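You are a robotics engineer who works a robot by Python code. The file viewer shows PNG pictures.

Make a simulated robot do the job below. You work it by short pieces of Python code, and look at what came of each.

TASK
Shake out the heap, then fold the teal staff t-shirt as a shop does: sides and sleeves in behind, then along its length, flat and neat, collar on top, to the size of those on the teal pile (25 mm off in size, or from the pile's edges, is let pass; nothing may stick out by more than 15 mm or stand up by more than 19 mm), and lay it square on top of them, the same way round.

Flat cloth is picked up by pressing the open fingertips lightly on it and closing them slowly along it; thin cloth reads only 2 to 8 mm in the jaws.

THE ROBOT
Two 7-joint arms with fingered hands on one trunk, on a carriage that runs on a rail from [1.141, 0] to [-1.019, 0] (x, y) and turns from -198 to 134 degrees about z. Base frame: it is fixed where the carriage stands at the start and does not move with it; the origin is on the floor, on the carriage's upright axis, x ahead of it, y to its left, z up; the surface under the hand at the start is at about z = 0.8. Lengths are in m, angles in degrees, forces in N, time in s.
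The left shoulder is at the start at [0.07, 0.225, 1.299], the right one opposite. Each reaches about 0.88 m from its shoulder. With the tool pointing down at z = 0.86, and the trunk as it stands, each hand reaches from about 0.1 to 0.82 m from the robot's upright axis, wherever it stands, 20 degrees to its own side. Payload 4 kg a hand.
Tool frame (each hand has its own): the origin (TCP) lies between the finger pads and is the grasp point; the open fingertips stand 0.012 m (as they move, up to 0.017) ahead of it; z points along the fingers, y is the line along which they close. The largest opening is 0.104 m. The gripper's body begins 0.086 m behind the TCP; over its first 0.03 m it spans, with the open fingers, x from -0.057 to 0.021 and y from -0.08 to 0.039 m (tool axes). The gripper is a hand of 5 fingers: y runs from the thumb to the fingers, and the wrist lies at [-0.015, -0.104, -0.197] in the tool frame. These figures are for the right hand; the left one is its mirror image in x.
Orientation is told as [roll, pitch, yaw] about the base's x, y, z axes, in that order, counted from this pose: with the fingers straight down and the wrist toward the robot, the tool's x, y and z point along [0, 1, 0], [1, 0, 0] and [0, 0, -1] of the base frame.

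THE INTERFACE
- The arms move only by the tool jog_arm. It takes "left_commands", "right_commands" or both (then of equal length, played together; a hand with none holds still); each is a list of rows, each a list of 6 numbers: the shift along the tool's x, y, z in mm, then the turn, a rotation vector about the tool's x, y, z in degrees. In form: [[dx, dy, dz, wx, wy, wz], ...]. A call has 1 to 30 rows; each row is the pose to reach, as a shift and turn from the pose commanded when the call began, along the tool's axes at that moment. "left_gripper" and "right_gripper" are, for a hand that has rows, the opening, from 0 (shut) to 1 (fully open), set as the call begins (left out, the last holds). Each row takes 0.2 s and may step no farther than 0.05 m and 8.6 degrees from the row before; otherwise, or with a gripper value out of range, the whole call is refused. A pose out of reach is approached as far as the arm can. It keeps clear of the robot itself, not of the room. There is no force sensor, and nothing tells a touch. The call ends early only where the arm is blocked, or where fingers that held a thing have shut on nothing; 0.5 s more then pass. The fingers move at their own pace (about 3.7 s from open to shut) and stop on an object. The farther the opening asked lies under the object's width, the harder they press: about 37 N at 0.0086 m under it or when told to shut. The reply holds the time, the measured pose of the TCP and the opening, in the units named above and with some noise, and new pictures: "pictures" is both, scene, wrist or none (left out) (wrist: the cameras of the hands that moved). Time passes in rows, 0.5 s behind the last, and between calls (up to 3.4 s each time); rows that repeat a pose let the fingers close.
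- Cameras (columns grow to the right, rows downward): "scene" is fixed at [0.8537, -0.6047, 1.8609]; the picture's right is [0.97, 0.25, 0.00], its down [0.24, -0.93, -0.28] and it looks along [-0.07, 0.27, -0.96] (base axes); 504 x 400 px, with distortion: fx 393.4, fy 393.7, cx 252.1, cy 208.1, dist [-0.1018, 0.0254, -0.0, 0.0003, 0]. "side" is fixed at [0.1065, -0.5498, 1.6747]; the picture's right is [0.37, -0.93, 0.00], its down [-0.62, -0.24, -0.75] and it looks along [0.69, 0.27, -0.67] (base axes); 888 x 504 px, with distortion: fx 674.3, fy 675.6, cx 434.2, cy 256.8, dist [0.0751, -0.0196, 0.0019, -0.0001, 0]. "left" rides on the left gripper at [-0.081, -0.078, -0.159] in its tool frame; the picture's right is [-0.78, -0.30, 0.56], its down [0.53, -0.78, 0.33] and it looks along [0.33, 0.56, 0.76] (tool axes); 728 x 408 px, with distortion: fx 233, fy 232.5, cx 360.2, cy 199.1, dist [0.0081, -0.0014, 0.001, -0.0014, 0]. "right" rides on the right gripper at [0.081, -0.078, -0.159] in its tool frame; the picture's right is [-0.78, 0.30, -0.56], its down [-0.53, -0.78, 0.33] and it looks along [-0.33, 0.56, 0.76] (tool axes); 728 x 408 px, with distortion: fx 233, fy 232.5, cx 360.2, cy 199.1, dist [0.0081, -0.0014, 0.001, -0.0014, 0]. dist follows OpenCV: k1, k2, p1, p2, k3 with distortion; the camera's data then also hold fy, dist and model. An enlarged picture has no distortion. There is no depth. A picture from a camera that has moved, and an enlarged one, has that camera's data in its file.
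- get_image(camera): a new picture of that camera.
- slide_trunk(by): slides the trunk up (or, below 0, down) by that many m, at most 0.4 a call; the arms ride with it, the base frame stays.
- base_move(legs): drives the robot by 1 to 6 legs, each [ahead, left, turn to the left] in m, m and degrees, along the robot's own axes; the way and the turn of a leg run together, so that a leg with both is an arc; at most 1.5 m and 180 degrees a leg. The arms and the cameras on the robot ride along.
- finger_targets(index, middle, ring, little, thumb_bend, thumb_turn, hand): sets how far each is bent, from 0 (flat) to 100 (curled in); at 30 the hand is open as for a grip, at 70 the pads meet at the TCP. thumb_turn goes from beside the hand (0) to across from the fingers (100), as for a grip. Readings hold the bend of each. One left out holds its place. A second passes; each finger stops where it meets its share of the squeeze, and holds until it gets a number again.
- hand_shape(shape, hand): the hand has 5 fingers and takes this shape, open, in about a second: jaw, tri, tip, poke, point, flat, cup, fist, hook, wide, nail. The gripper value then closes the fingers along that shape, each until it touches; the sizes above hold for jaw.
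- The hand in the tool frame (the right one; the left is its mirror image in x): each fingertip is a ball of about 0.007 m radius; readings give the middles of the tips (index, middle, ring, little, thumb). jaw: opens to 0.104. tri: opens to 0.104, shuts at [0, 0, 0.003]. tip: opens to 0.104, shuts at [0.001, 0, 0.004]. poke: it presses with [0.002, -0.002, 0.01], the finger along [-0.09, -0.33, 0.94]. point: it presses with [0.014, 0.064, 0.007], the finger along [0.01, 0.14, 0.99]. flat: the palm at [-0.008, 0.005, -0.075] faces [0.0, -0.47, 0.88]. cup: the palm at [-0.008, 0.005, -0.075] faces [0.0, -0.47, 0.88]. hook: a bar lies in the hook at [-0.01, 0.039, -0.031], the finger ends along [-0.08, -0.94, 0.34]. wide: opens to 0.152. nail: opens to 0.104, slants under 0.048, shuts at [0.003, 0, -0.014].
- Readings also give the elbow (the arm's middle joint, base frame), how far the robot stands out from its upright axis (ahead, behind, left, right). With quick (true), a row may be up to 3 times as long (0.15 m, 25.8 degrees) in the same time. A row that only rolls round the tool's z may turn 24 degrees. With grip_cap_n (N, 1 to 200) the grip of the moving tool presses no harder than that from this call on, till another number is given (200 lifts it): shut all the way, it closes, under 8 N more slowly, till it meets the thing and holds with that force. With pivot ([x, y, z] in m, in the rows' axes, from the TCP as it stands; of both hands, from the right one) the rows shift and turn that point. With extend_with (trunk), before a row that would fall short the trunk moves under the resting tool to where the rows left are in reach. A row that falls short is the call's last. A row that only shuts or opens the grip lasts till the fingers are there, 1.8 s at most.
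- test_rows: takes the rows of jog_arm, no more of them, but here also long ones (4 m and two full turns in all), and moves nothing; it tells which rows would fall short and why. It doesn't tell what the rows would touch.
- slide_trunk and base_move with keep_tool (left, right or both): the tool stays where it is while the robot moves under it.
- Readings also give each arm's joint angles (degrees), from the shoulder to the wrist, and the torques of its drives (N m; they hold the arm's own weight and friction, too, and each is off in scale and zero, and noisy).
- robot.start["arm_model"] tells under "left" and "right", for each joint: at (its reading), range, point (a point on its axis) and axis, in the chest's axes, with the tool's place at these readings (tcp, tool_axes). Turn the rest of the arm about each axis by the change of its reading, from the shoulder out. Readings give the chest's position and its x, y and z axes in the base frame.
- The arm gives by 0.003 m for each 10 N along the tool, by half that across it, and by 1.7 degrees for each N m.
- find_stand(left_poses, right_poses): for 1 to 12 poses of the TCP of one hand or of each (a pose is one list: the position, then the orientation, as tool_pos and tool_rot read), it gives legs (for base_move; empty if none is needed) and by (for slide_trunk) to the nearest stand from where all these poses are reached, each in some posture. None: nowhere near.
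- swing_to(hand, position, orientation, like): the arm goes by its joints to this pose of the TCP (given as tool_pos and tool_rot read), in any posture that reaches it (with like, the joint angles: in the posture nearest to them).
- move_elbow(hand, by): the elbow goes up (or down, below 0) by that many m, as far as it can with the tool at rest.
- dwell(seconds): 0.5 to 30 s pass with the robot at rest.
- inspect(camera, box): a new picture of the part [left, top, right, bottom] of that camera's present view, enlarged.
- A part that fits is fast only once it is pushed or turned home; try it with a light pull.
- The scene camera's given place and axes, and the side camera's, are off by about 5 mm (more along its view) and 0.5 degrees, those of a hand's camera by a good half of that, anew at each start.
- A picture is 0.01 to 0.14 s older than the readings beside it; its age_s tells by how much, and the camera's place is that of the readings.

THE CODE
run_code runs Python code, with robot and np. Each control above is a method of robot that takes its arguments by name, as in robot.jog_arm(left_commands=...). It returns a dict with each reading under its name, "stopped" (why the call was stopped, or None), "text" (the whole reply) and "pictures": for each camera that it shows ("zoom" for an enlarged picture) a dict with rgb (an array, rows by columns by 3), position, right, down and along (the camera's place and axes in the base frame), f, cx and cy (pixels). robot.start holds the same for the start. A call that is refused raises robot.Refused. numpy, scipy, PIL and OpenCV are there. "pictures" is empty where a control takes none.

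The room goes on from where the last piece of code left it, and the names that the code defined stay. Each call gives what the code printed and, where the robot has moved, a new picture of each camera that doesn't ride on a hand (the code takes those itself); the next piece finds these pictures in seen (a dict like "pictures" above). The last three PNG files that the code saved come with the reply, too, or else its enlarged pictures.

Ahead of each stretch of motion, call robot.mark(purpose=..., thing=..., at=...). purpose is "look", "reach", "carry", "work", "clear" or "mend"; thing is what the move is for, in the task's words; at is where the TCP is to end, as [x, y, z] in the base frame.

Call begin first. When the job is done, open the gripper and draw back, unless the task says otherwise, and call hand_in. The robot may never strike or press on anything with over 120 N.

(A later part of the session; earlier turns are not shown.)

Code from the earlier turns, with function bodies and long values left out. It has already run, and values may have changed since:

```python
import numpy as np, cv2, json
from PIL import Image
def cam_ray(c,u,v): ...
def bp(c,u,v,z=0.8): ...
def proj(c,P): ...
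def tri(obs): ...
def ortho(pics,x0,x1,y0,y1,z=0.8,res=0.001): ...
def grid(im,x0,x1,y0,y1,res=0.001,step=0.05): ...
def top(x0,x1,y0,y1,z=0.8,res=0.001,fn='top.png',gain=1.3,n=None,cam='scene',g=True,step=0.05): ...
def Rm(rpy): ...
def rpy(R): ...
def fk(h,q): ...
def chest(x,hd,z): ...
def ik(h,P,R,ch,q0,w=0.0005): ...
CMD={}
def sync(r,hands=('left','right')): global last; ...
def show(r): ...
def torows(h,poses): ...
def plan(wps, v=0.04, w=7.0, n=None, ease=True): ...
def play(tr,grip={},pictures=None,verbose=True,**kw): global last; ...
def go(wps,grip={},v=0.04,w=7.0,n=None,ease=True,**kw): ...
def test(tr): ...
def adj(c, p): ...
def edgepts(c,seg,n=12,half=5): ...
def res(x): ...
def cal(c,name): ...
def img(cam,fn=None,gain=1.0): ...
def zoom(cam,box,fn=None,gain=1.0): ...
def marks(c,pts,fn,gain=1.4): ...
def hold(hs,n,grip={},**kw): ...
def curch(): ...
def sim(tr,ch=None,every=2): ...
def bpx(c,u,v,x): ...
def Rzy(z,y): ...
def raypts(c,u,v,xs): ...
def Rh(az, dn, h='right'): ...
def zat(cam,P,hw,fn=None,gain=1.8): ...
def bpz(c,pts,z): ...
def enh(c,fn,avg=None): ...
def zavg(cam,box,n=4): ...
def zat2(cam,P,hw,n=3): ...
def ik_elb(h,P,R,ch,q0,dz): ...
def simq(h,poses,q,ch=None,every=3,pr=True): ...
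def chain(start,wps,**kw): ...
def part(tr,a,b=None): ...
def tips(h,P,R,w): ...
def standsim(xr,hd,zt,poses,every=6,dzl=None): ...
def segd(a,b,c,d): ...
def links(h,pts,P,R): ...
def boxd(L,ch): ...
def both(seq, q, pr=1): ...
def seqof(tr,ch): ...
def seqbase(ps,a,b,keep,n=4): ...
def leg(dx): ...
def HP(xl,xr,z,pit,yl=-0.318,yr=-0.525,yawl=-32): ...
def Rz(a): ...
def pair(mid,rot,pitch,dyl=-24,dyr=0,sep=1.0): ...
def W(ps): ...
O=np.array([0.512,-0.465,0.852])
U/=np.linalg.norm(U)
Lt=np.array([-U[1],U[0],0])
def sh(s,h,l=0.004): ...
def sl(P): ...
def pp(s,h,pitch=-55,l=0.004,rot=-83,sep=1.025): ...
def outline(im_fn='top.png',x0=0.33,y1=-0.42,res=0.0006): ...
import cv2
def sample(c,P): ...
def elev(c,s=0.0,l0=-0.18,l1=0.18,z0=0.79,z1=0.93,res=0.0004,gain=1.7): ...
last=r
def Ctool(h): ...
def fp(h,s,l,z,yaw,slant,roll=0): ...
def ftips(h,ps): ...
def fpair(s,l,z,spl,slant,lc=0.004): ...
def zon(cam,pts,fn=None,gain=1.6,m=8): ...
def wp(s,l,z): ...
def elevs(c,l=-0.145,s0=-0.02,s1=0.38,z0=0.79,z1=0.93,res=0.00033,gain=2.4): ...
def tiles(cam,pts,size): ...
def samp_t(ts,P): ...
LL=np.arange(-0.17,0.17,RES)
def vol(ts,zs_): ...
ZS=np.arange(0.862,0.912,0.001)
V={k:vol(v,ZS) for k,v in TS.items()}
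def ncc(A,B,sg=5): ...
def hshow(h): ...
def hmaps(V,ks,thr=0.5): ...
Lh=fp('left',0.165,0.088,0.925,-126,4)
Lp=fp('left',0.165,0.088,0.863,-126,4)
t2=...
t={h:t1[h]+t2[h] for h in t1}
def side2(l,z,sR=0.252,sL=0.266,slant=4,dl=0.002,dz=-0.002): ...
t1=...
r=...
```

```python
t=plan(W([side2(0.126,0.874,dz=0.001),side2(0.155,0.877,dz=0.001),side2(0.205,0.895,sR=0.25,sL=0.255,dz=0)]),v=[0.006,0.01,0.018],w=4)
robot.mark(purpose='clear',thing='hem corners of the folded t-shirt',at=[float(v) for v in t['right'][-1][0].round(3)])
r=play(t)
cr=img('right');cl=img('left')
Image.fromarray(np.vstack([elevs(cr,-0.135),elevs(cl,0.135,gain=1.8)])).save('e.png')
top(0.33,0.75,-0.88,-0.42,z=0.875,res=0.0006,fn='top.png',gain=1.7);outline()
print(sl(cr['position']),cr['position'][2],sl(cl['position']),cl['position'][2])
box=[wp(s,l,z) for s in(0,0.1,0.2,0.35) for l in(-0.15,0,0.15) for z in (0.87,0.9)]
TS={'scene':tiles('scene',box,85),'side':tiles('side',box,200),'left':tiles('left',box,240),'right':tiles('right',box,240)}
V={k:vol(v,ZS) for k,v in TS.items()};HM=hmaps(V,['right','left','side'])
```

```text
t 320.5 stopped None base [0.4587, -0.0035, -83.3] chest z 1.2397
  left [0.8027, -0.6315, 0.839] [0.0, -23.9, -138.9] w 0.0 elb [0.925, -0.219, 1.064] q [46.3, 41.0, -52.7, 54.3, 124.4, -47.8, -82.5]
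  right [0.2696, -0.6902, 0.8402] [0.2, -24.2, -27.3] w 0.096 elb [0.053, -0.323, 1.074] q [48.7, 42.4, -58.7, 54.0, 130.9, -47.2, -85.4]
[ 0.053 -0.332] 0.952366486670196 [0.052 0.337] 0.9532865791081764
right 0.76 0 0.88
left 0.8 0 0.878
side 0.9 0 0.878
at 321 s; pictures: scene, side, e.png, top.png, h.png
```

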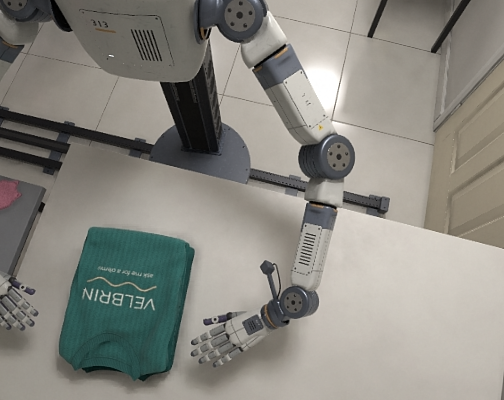

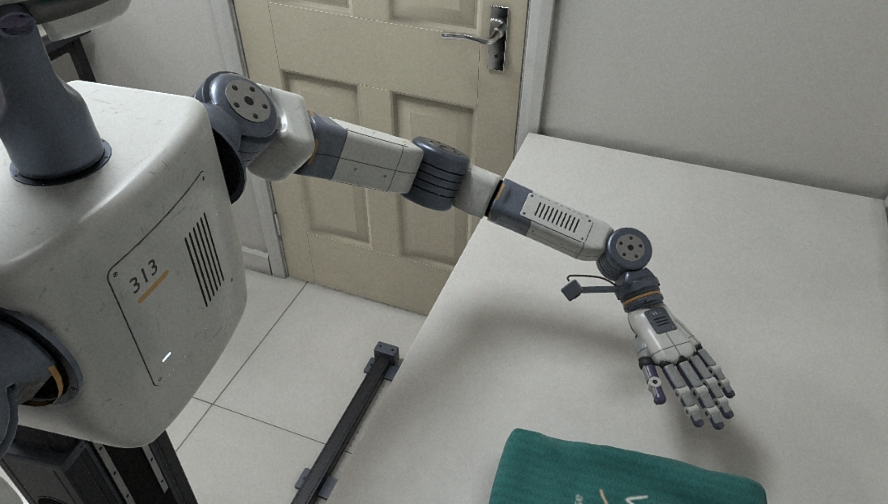

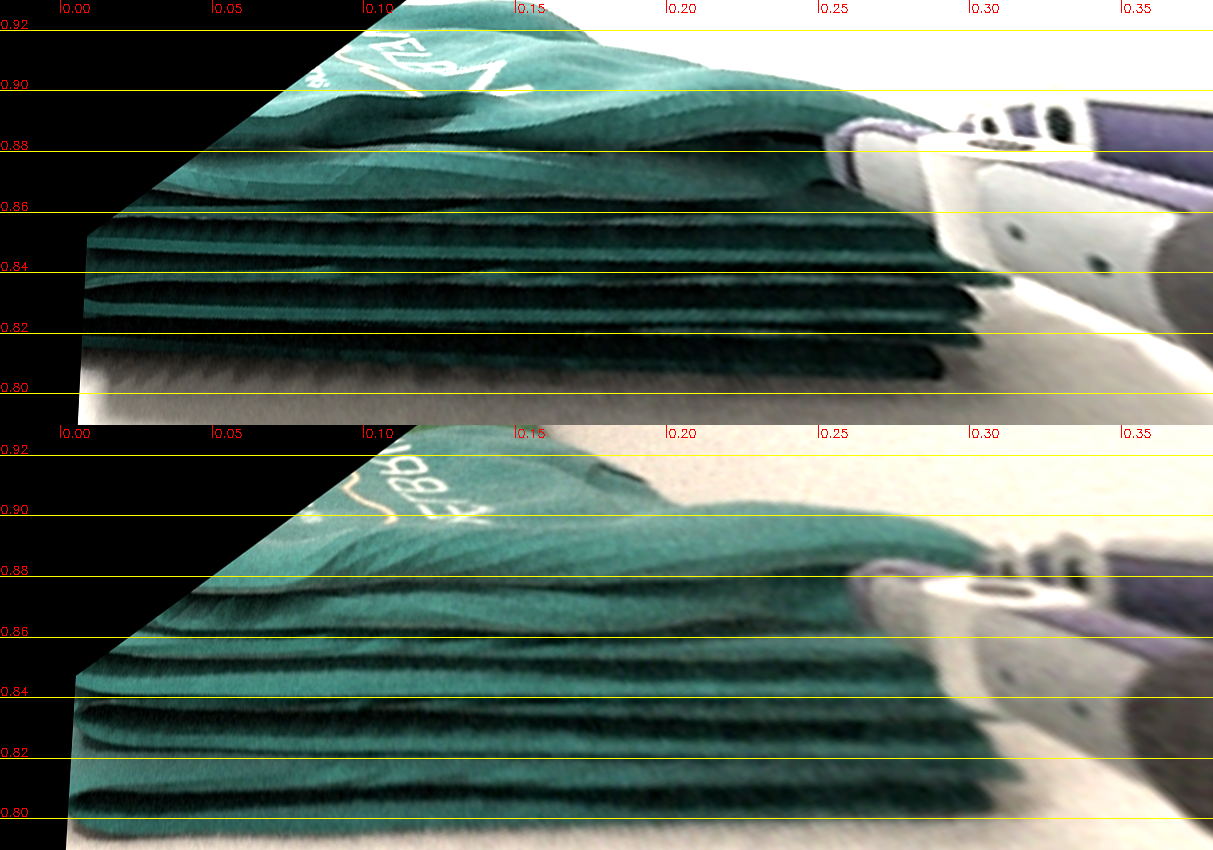

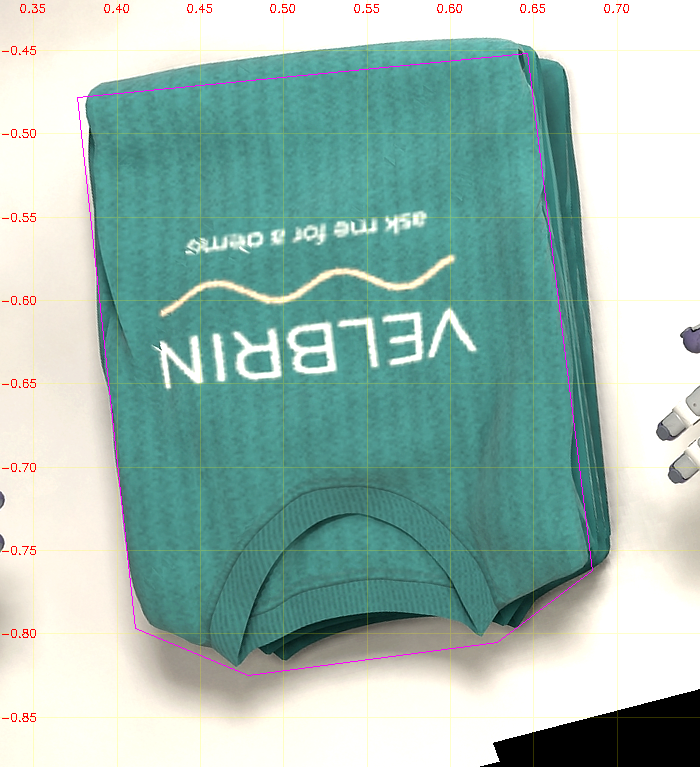

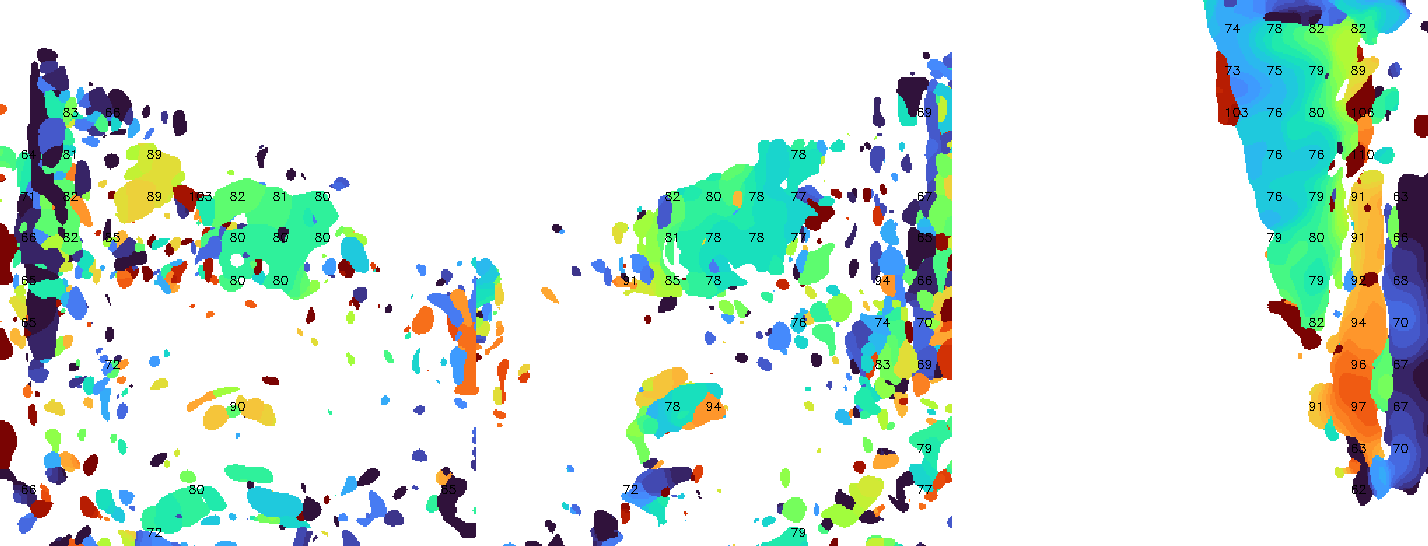

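```python
def fq(s,l,z,spl,slant=3.5): return fpair(s,l,z,spl,slant,lc=0.0)
segs=[]
def add(wps,v,dw=0):
    st={h:segs[-1][h][-1] for h in CMD} if segs else dict(CMD)
    t=chain(st,W(wps),v=v,w=5.5)
    segs.append({h:t[h]+[t[h][-1]]*dw for h in t})
add([fq(0.26,0.17,0.93,47),fq(0.285,0.05,0.92,30),fq(0.285,0.048,0.863,30)],[0.03,0.035,0.016],1)
add([fq(0.286,0.052,0.905,29),fq(0.293,0.075,0.918,21),fq(0.298,0.097,0.905,14),fq(0.298,0.098,0.861,13)],[0.02,0.02,0.02,0.016],1)
add([fq(0.295,0.098,0.905,13),fq(0.25,0.098,0.918,13),fq(0.205,0.098,0.905,13),fq(0.203,0.098,0.861,13)],[0.02,0.03,0.03,0.016],1)
add([fq(0.2,0.098,0.905,13),fq(0.15,0.096,0.918,13),fq(0.10,0.094,0.905,13),fq(0.098,0.094,0.861,13)],[0.02,0.03,0.03,0.016],1)
add([fq(0.095,0.094,0.905,13),fq(0.03,0.11,0.925,14,1),fq(-0.05,0.12,0.915,15,-4)],[0.02,0.03,0.03])
t={h:sum([s_[h] for s_ in segs],[]) for h in CMD};print([len(s_['left']) for s_ in segs])
q=both(seqof(t,curch()),{h:np.array(last[h+'_joint angles']) for h in t},4)
ftips('right',segs[0]['right'][-1]);ftips('right',t['right'][-1])
r=test(t)
```

```text
[13, 11, 11, 11, 9]
0 x0.46  l [ 0.79 -0.63  0.85] e0.000 elb[ 0.93 -0.21  1.07] body0.26 q4 59 q6 -44| r [ 0.28 -0.69  0.85] e0.000 elb[ 0.05 -0.32  1.08] body0.27 q4 59 q6 -43| arms0.34
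4 x0.46  l [ 0.67 -0.65  0.87] e0.000 elb[ 0.92 -0.22  1.06] body0.24 q4 81 q6 -21| r [ 0.4  -0.68  0.87] e0.000 elb[ 0.07 -0.38  1.18] body0.27 q4 81 q6 5| arms0.21
8 x0.46  l [ 0.62 -0.66  0.85] e0.000 elb[ 0.85 -0.22  1.  ] body0.19 q4 80 q6 -30| r [ 0.46 -0.68  0.85] e0.000 elb[ 0.14 -0.42  1.2 ] body0.25 q4 80 q6 24| arms0.09
12 x0.46  l [ 0.62 -0.66  0.81] e0.000 elb[ 0.84 -0.22  0.99] body0.18 q4 74 q6 -24| r [ 0.46 -0.68  0.81] e0.000 elb[ 0.15 -0.41  1.16] body0.24 q4 74 q6 23| arms0.09
16 x0.46  l [ 0.62 -0.67  0.86] e0.000 elb[ 0.84 -0.21  0.98] body0.18 q4 84 q6 -35| r [ 0.45 -0.69  0.86] e0.000 elb[ 0.16 -0.42  1.23] body0.24 q4 84 q6 31| arms0.10
20 x0.46  l [ 0.64 -0.67  0.83] e0.000 elb[ 0.8  -0.2   0.96] body0.16 q4 80 q6 -37| r [ 0.43 -0.69  0.83] e0.004 elb[ 0.18 -0.43  1.21] body0.24 q4 80 q6 40| arms0.07
24 x0.46  l [ 0.64 -0.67  0.82] e0.000 elb[ 0.79 -0.2   0.95] body0.16 q4 79 q6 -35| r [ 0.43 -0.69  0.82] e0.004 elb[ 0.16 -0.42  1.18] body0.24 q4 78 q6 39| arms0.07
28 x0.46  l [ 0.64 -0.61  0.86] e0.000 elb[ 0.82 -0.16  0.94] body0.15 q4 99 q6 -47| r [ 0.43 -0.63  0.86] e0.006 elb[ 0.13 -0.41  1.22] body0.23 q4 98 q6 49| arms0.07
32 x0.46  l [ 0.63 -0.57  0.81] e0.000 elb[ 0.81 -0.11  0.93] body0.15 q4 99 q6 -41| r [ 0.42 -0.6   0.81] e0.002 elb[ 0.07 -0.35  1.09] body0.19 q4 99 q6 50| arms0.07
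36 x0.46  l [ 0.63 -0.57  0.84] e0.000 elb[ 0.82 -0.12  0.93] body0.14 q4 102 q6 -45| r [ 0.42 -0.6   0.84] e0.003 elb[ 0.07 -0.36  1.11] body0.19 q4 102 q6 52| arms0.07
40 x0.46  l [ 0.62 -0.48  0.85] e0.000 elb[ 0.83 -0.04  0.93] body0.09 q4 121 q6 -51| r [ 0.41 -0.5   0.85] e0.000 elb[ 0.03 -0.29  1.06] body0.12 q4 121 q6 62| arms0.06
44 x0.46  l [ 0.62 -0.47  0.81] e0.000 elb[ 0.82 -0.02  0.92] body0.11 q4 114 q6 -43| r [ 0.41 -0.49  0.81] e0.000 elb[ 0.04 -0.28  1.04] body0.13 q4 114 q6 59| arms0.06
48 x0.46  l [ 0.61 -0.47  0.85] e0.000 elb[ 0.82 -0.03  0.93] body0.09 q4 121 q6 -51| r [ 0.41 -0.49  0.85] e0.000 elb[ 0.03 -0.28  1.05] body0.11 q4 121 q6 63| arms0.06
52 x0.46  l [ 0.63 -0.36  0.86] e0.000 elb[0.84 0.09 0.97] body0.05 q4 135 q6 -38| r [ 0.38 -0.39  0.86] e0.000 elb[-0.02 -0.22  1.06] body0.05 q4 135 q6 68| arms0.12
54 x0.46  l [ 0.63 -0.33  0.85] e0.000 elb[0.82 0.14 0.99] body0.07 q4 134 q6 -28| r [ 0.37 -0.36  0.85] e0.000 elb[-0.02 -0.2   1.06] body0.07 q4 134 q6 70| arms0.13
idx [ 0.27  -0.031] 0.87 | mid [ 0.292 -0.044] 0.869 | ring [ 0.294 -0.069] 0.87 | lit [ 0.283 -0.099] 0.871 | thumb [ 0.216 -0.028] 0.874 | palm [ 0.191 -0.1  ] 0.878 | cam [ 0.05  -0.078] 0.92 | wrist [ 0.064 -0.181] 0.943 | 
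idx [-0.061 -0.1  ] 0.922 | mid [-0.043 -0.118] 0.922 | ring [-0.047 -0.143] 0.922 | lit [-0.066 -0.169] 0.919 | thumb [-0.112 -0.083] 0.919 | palm [-0.156 -0.146] 0.916 | cam [-0.29  -0.089] 0.943 | wrist [-0.306 -0.193] 0.961 | 
every row is in reach
left fingertips at the last pose, as now bent (base frame): [[0.604, -0.393, 0.92], [0.625, -0.408, 0.921], [0.648, -0.401, 0.921], [0.673, -0.379, 0.919], [0.582, -0.344, 0.918]]
right fingertips at the last pose, as now bent (base frame): [[0.406, -0.416, 0.92], [0.389, -0.435, 0.921], [0.365, -0.434, 0.921], [0.335, -0.419, 0.92], [0.416, -0.364, 0.919]]
at 321 s; pictures: scene, side
```

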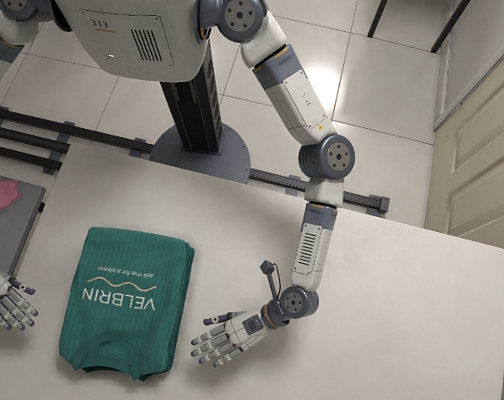

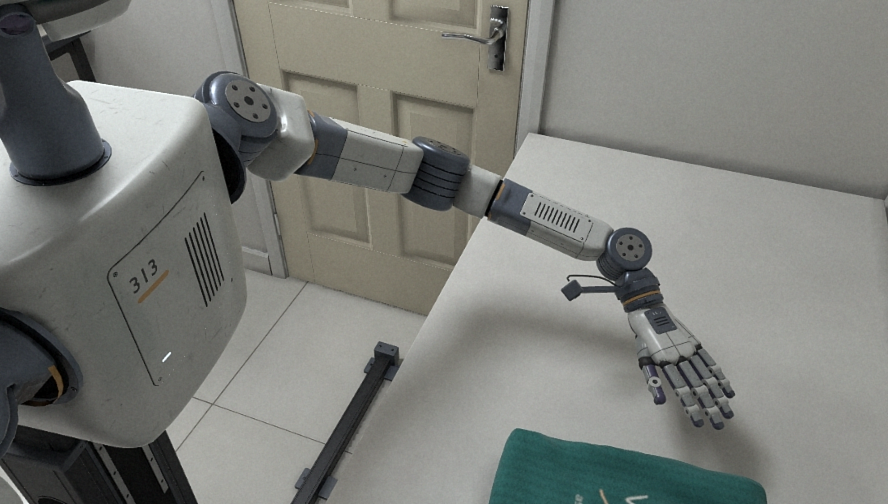

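```python
def cat(*ks): return {h:sum([segs[k][h] for k in ks],[]) for h in CMD}
robot.mark(purpose='work',thing='folded t-shirt, pat flat',at=[float(v) for v in segs[1]['right'][-1][0].round(3)])
r=play(cat(0,1))
for h in ('left','right'): print(h,r[h+'_bend'],(np.array(r[h+'_tool_pos'])-CMD[h][0]).round(4))
r2=test(cat(2,3,4))
```

```text
t 326.6 stopped None base [0.4587, -0.0035, -83.3] chest z 1.2395
  left [0.643, -0.6672, 0.8089] [0.2, -25.0, -96.1] w 0.0 elb [0.807, -0.201, 0.96] q [28.6, 18.6, -40.8, 77.8, -1.0, -33.9, 37.6]
  right [0.4328, -0.6929, 0.8107] [0.3, -25.5, -70.5] w 0.0 elb [0.186, -0.26, 0.948] q [25.4, 15.0, -33.1, 77.7, 1.8, -32.9, 27.3]
left [0.0, 0.0, 0.0, 0.0, 32.0, 0.0] [0.0004 0.0007 0.0035]
right [0.0, 0.0, 0.0, 0.0, 32.0, 0.0] [ 0.0006 -0.0002  0.0053]
every row is in reach
left fingertips at the last pose, as now bent (base frame): [[0.604, -0.394, 0.922], [0.625, -0.408, 0.923], [0.648, -0.401, 0.922], [0.673, -0.379, 0.919], [0.582, -0.345, 0.919]]
right fingertips at the last pose, as now bent (base frame): [[0.406, -0.416, 0.922], [0.389, -0.435, 0.922], [0.366, -0.434, 0.92], [0.335, -0.419, 0.922], [0.415, -0.363, 0.92]]
at 327 s; pictures: scene, side
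```

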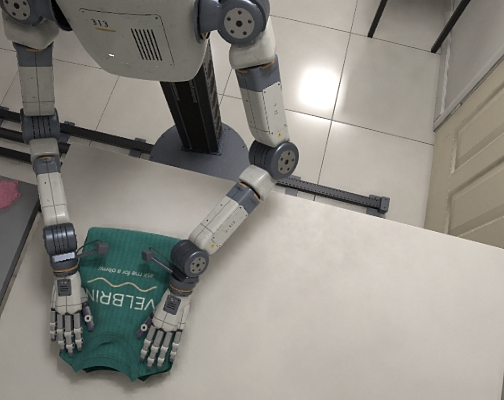

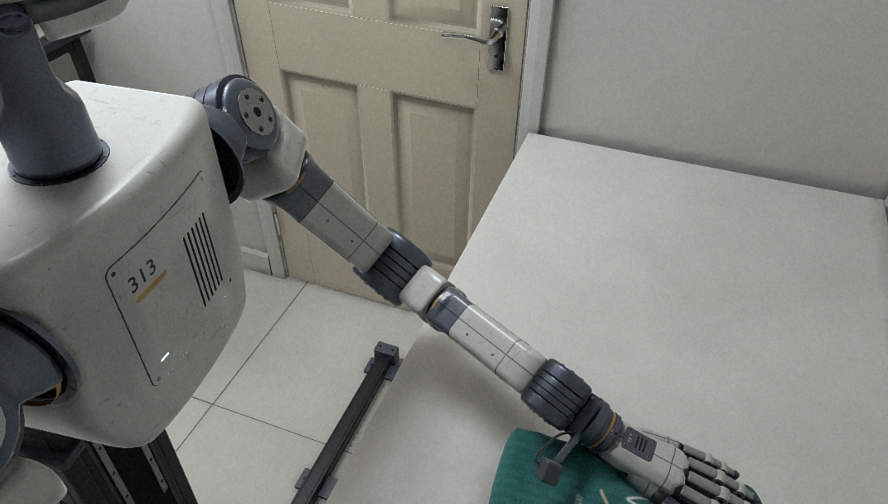

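```python
r=play(cat(2,3))
for h in ('left','right'): print(h,(np.array(r[h+'_tool_pos'])-CMD[h][0]).round(4))
robot.mark(purpose='clear',thing='folded t-shirt',at=[float(v) for v in segs[4]['right'][-1][0].round(3)])
r=play(cat(4))
top(0.33,0.75,-0.88,-0.42,z=0.878,res=0.0006,fn='top.png',gain=1.7);outline()
box=[wp(s,l,z) for s in(0,0.1,0.2,0.35) for l in(-0.15,0,0.15) for z in (0.86,0.91)]
TS={'scene':tiles('scene',box,85),'side':tiles('side',box,200),'left':tiles('left',box,150),'right':tiles('right',box,150)}
V={k:vol(v,ZS) for k,v in TS.items()};HM=hmaps(V,['right','left','side'])
box=[wp(0,l,z) for l in(-0.15,0.15) for z in (0.81,0.92)]
zl=zon('left',box);zr=zon('right',box)
Image.fromarray(np.vstack([elev(zl,-0.005),elev(zr,-0.005)])).save('e.png')
print(sl(zl['position']),zl['position'][2],sl(zr['position']),zr['position'][2])
```

```text
t 333.8 stopped None base [0.4587, -0.0035, -83.3] chest z 1.2403
  left [0.6153, -0.4693, 0.8092] [0.1, -25.3, -96.0] w 0.0 elb [0.845, -0.04, 0.936] q [-0.2, 28.7, -40.0, 114.4, -21.2, -45.4, 49.9]
  right [0.4133, -0.4937, 0.8097] [0.1, -25.6, -70.4] w 0.0 elb [0.123, -0.094, 0.922] q [-5.8, 22.5, -31.1, 114.4, -16.4, -41.2, 37.0]
left [0.     0.0004 0.0038]
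right [ 0.0006 -0.0001  0.0043]
t 336.2 stopped None base [0.4587, -0.0035, -83.3] chest z 1.2391
  left [0.6253, -0.3263, 0.8486] [-0.1, -31.9, -98.1] w 0.0 elb [0.872, 0.108, 0.992] q [-31.2, 37.0, -32.8, 134.1, -47.5, -36.6, 63.1]
  right [0.3697, -0.357, 0.8489] [-0.1, -32.4, -68.4] w 0.096 elb [0.082, 0.065, 0.9861] q [-38.5, 26.2, -21.7, 134.0, -36.0, -26.2, 44.6]
right 0.75 0 0.885
left 0.76 0 0.884
side 0.88 0 0.878
[-0.294  0.089] 0.9426371213831569 [-0.288 -0.087] 0.9405647465335181
at 336 s; pictures: scene, side, top.png, h.png, e.png
```

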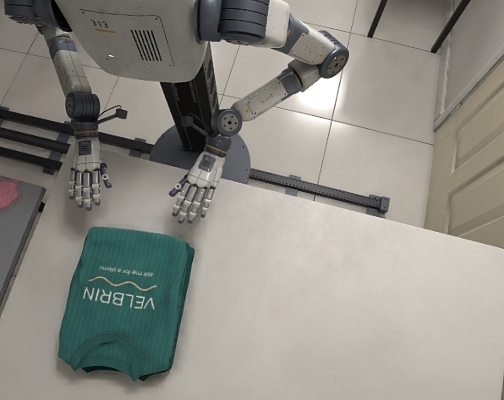

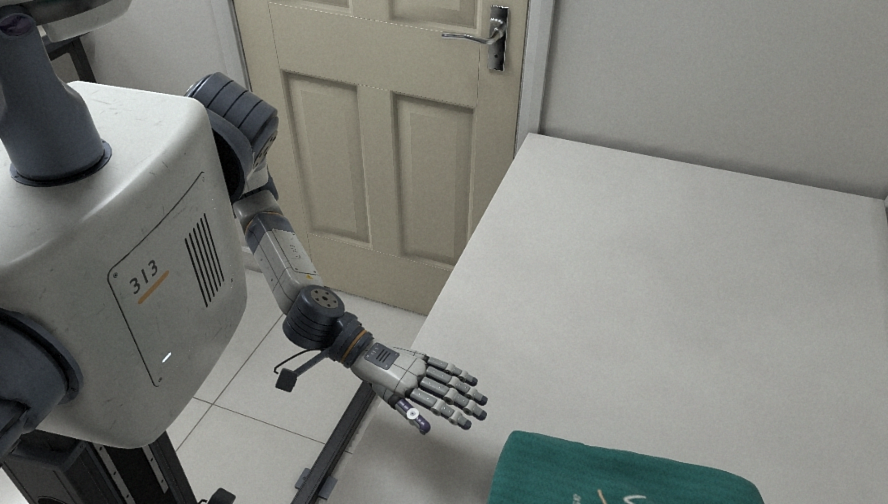

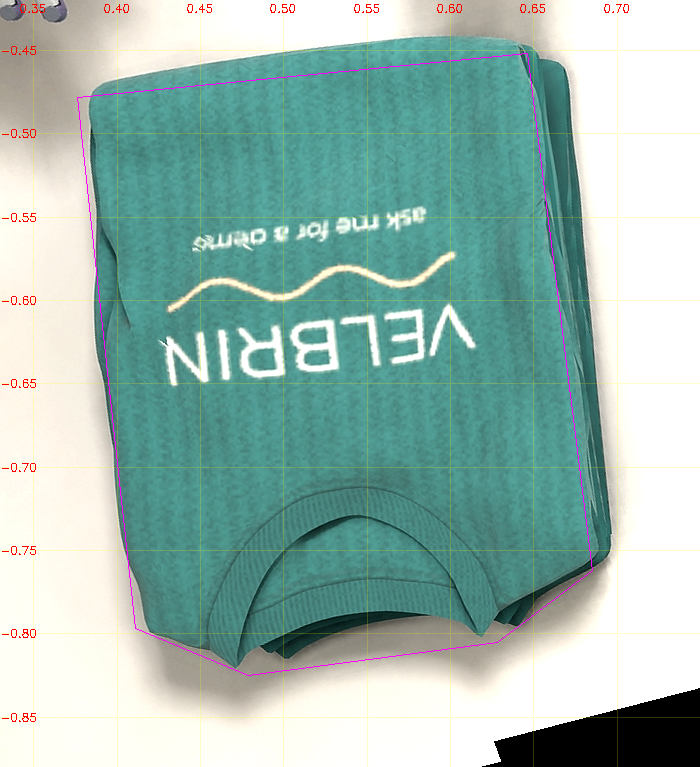

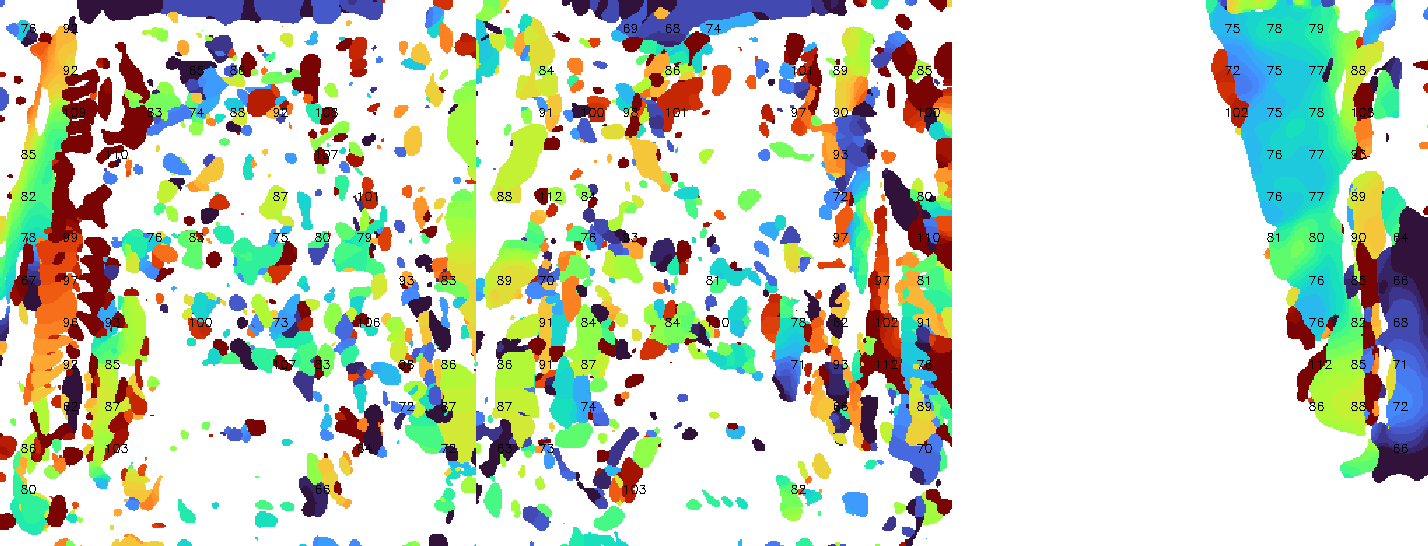

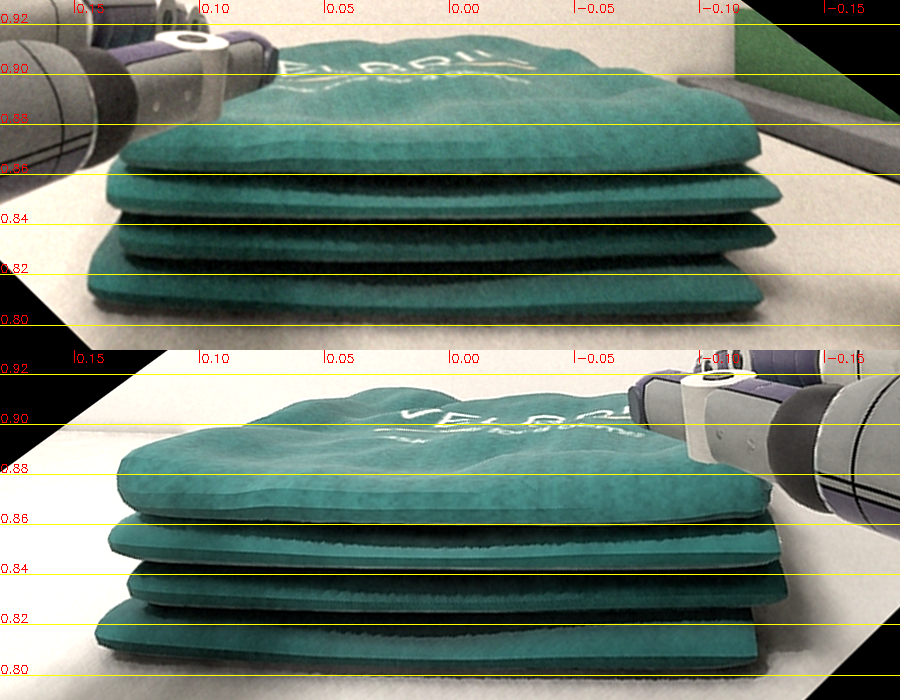

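```python
bx=[wp(s,l,z) for s in(0.08,0.3) for l in(-0.14,0.0) for z in (0.875,0.905)]
zl2=zon('left',bx,'z2.png',1.9,m=5)
bx=[wp(s,l,z) for s in(0.08,0.3) for l in(0.0,0.14) for z in (0.875,0.905)]
zr2=zon('right',bx,'z3.png',1.7,m=5)
zs=zoom('scene',[58,255,168,335],'z1.png',1.8)
def hull(c):
    rgb=c['rgb'].astype(float);bg=(rgb[...,0]>0.8*rgb[...,1])&(rgb.mean(2)>60)
    from scipy.ndimage import label,binary_opening
    lab,n=label(binary_opening(bg,iterations=3));sz=np.bincount(lab.ravel());sz[0]=0
    return np.isin(lab,np.where(sz>8000)[0])
for nm,c,ls in (('left cam',zl2,(-0.125,-0.11,-0.09,-0.06,-0.03,0)),('right cam',zr2,(0.125,0.11,0.09,0.06,0.03,0))):
    m=hull(c);print(nm)
    for l in ls:
        row=[]
        for s in np.arange(0.06,0.31,0.03):
            zz=np.arange(0.87,0.925,0.001);uv=proj(c,[wp(s,l,z) for z in zz]).round().astype(int)
            ok=(uv[:,0]>=0)&(uv[:,0]<m.shape[1])&(uv[:,1]>=0)&(uv[:,1]<m.shape[0])
            b=[z for z,(u,v),o in zip(zz,uv,ok) if o and m[v,u]]
            row.append('%3d'%round((b[0]-0.8)*1000) if b else '  -')
        print('%6.3f'%l,' '.join(row))
```

```text
left cam
-0.125  88  90  85  92  89  88  89  89  87
-0.110  93  89  95  94  92  93  92  90  87
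-0.090  96 100  98  98  98  96  93  89  84
-0.060 105 106 104 101  97  90  88  86  81
-0.030 110 102 102  98  94  90  86  83  81
 0.000 106 102  99  96  94  93  89  86  83
right cam
 0.125  90  93  96  94  92  93  93  91  88
 0.110  96  99  97  96  97  96  94  90  86
 0.090 104 101 102 101  99  95  91  87  79
 0.060 108 107 104 100  95  88  83  82  79
 0.030 108 103  96  94  91  89  87  85  82
 0.000 104 102 100  97  95  93  89  86  83
at 336 s; pictures: z2.png, z3.png, z1.png
```

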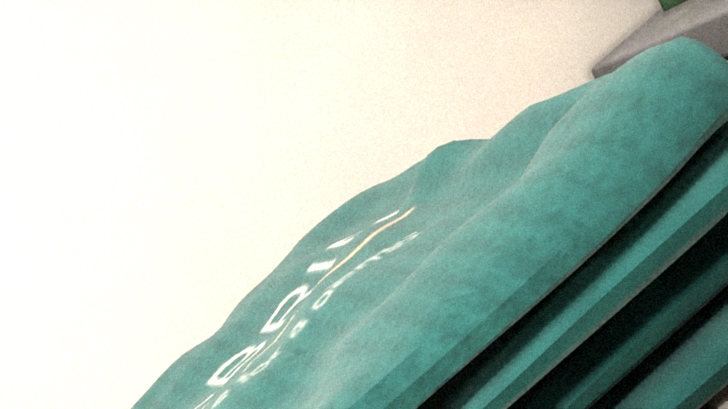

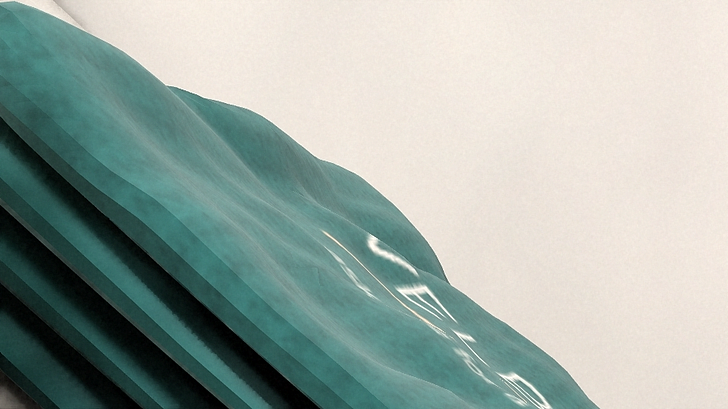

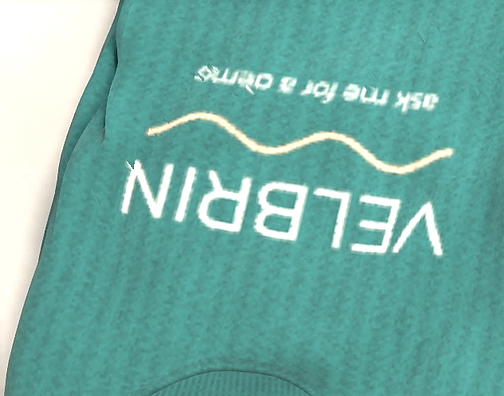

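```python
for n,a,b in [('crease',(104,137),(452,142)),('crease2',(104,118),(470,140)),('line-x',(149,131),(414,208)),('N',(135,162),(398,212)),('demo',(196,74),(418,234)),('Rstem',(250,182),(306,290))]:
    P,e=tri([(zs,*a),(zl2,*b)]);print(n,P.round(3),sl(P),round(e[0],4))
for n,a,b in [('line+x',(452,152),(325,233)),('V',(441,255),(369,235))]:
    P,e=tri([(zs,*a),(zr2,*b)]);print(n,P.round(3),sl(P),round(e[0],4))
h=HM['side'];sub=h[20:330,(LL>0.06)&(LL<0.135)];print('side stereo pct',np.nanpercentile(sub,[10,50,75,85]))
im=top(0.33,0.75,-0.88,-0.42,z=0.878,res=0.0006,fn=None)
m=(im[...,1].astype(float)>1.3*im[...,0])&(im.sum(2)>40)
yy,xx=np.nonzero(m);P=np.c_[0.33+xx*0.0006,-0.42-yy*0.0006]-O[:2];s_=P@U[:2];l_=P@Lt[:2]
print('s',s_.min().round(3),s_.max().round(3))
for a in np.arange(0,0.33,0.03): k=(s_>a)&(s_<a+0.03);print(round(a,2),l_[k].min().round(3),l_[k].max().round(3))
def topsl(z,fn):
    ss=np.arange(-0.03,0.38,0.0005);ll=np.arange(-0.18,0.18,0.0005)
    P=O[None,None]*[1,1,0]+ss[:,None,None]*U+ll[None,:,None]*Lt+[0,0,z]
    mx=((P[...,0]-0.33)/0.0006).astype(np.float32);my=((-0.42-P[...,1])/0.0006).astype(np.float32)
    o=np.clip(cv2.remap(im.astype(np.float32),mx,my,cv2.INTER_LINEAR)*1.8,0,255).astype(np.uint8)
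    for l in(-0.136,0.138): u=int((l+0.18)/0.0005);cv2.line(o,(u,0),(u,o.shape[0]),(255,0,255),1)
    for s in(0,0.35): v=int((s+0.03)/0.0005);cv2.line(o,(0,v),(o.shape[1],v),(255,0,255),1)
    Image.fromarray(o).save(fn)
topsl(0.878,'top.png')
```

```text
crease [ 0.411 -0.614  0.891] [ 0.136 -0.117] 0.0022
crease2 [ 0.408 -0.604  0.889] [ 0.126 -0.12 ] 0.001
line-x [ 0.435 -0.605  0.884] [ 0.13  -0.093] 0.001
N [ 0.435 -0.623  0.885] [ 0.148 -0.095] 0.0018
demo [ 0.449 -0.568  0.881] [ 0.095 -0.075] 0.0016
Rstem [ 0.491 -0.616  0.883] [ 0.148 -0.038] 0.0075
line+x [ 0.604 -0.572  0.88 ] [0.117 0.079] 0.0007
V [ 0.617 -0.628  0.883] [0.174 0.085] 0.001
side stereo pct [0.876 0.881 0.887 0.891]
s -0.015 0.348
0.0 -0.132 0.157
0.03 -0.133 0.157
0.06 -0.135 0.156
0.09 -0.141 0.156
0.12 -0.142 0.155
0.15 -0.142 0.154
0.18 -0.14 0.153
0.21 -0.141 0.153
0.24 -0.141 0.152
0.27 -0.14 0.151
0.3 -0.133 0.15
0.33 -0.112 0.1
at 336 s; pictures: top.png
```

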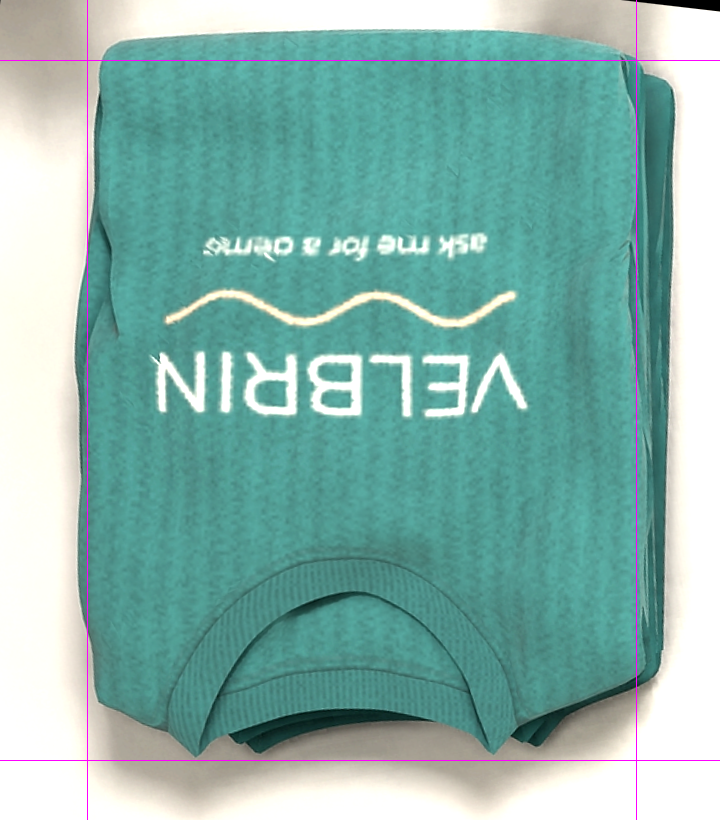

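```python
robot.mark(purpose='clear',thing='folded teal t-shirt on the pile',at=[0.37,-0.357,1.01])
r=robot.slide_trunk(by=0.16);sync(r);show(r);print(r['left_bend'],r['right_bend'])
im=top(0.33,0.75,-0.88,-0.42,z=0.878,res=0.0006,fn=None);topsl(0.878,'top.png')
a=img('left');b=img('right')
Image.fromarray(np.clip(np.vstack([a['rgb'],b['rgb']])*1.4,0,255).astype(np.uint8)).save('w.png')
```

```text
t 338.8 stopped None base [0.4587, -0.0035, -83.3] chest z 1.3998
  left [0.6253, -0.3269, 1.0083] [-0.1, -31.8, -98.1] w 0.0 elb [0.871, 0.107, 1.153] q [-31.0, 36.9, -32.9, 133.9, -47.5, -36.6, 63.1]
  right [0.3702, -0.3572, 1.008] [-0.1, -32.3, -68.4] w 0.096 elb [0.08, 0.062, 1.147] q [-38.1, 26.8, -22.4, 133.7, -37.1, -26.7, 46.1]
[0.0, 0.0, 0.0, 0.0, 71.0, 0.0] [0.0, 0.0, 0.0, 0.0, 32.0, 0.0]
at 339 s; pictures: scene, side, top.png, w.png
```

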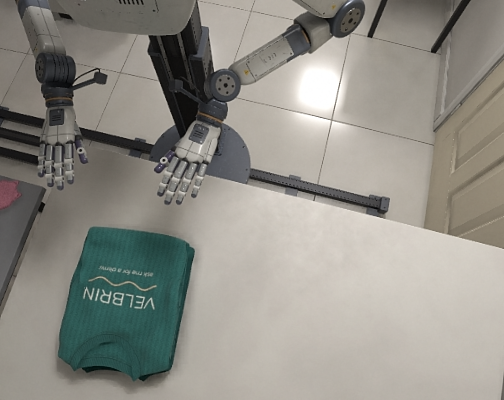

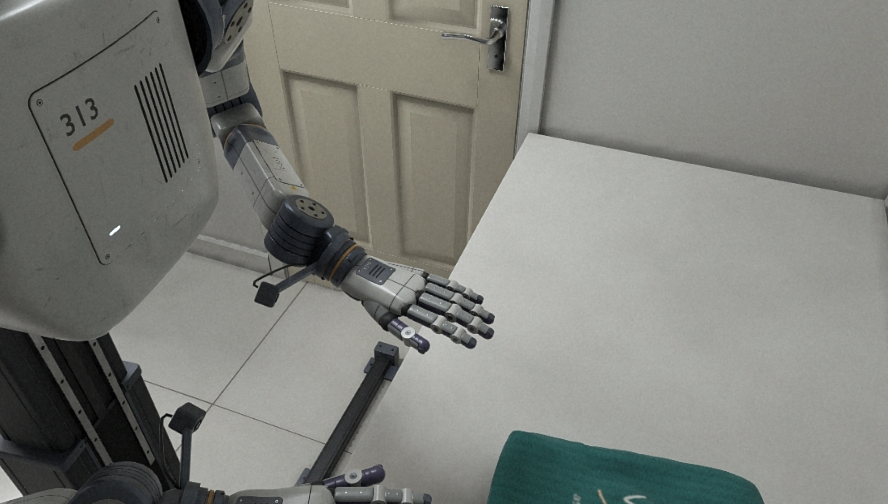

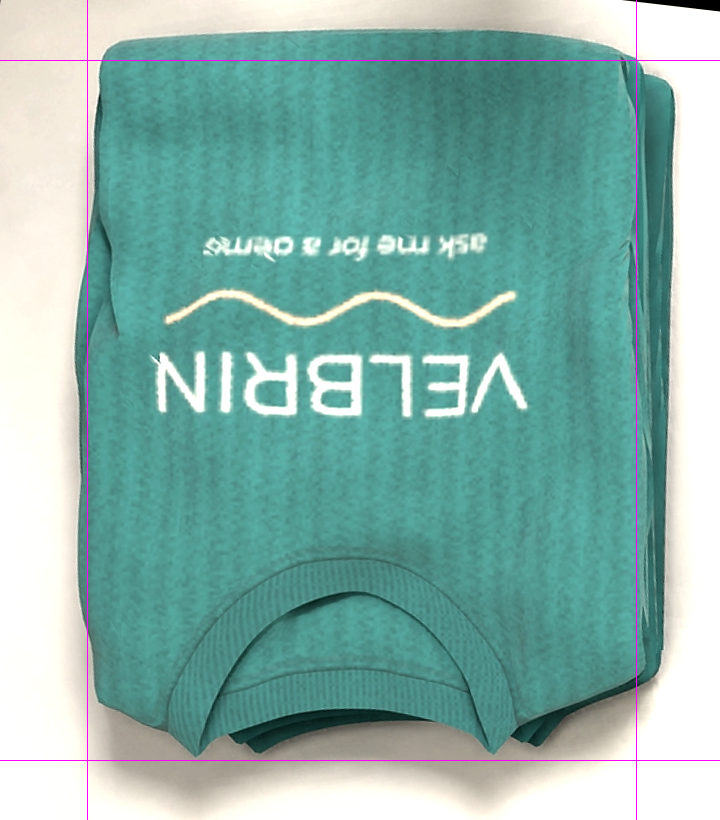

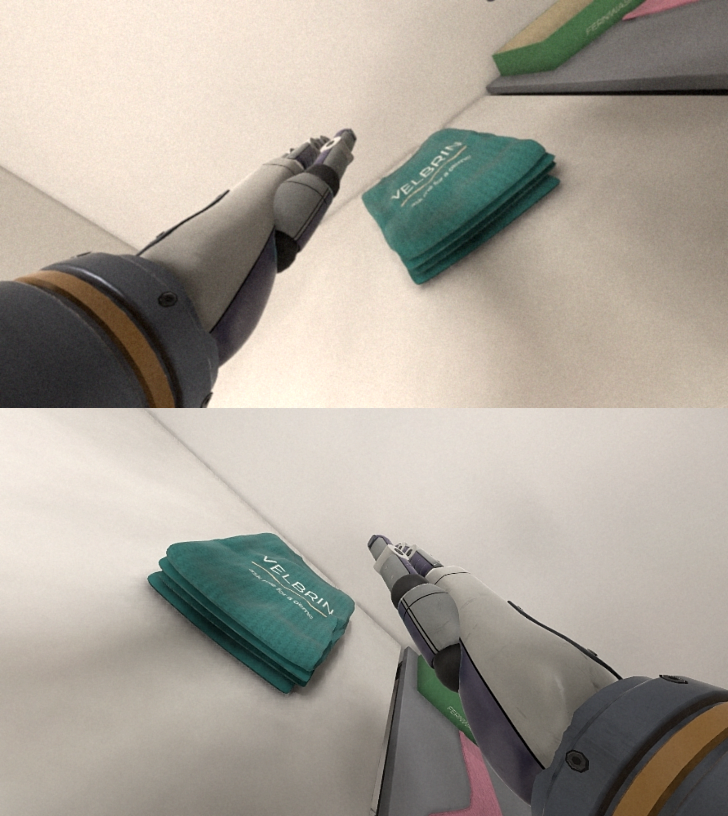

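Request:
hand_in()

```text
Handed in.
```

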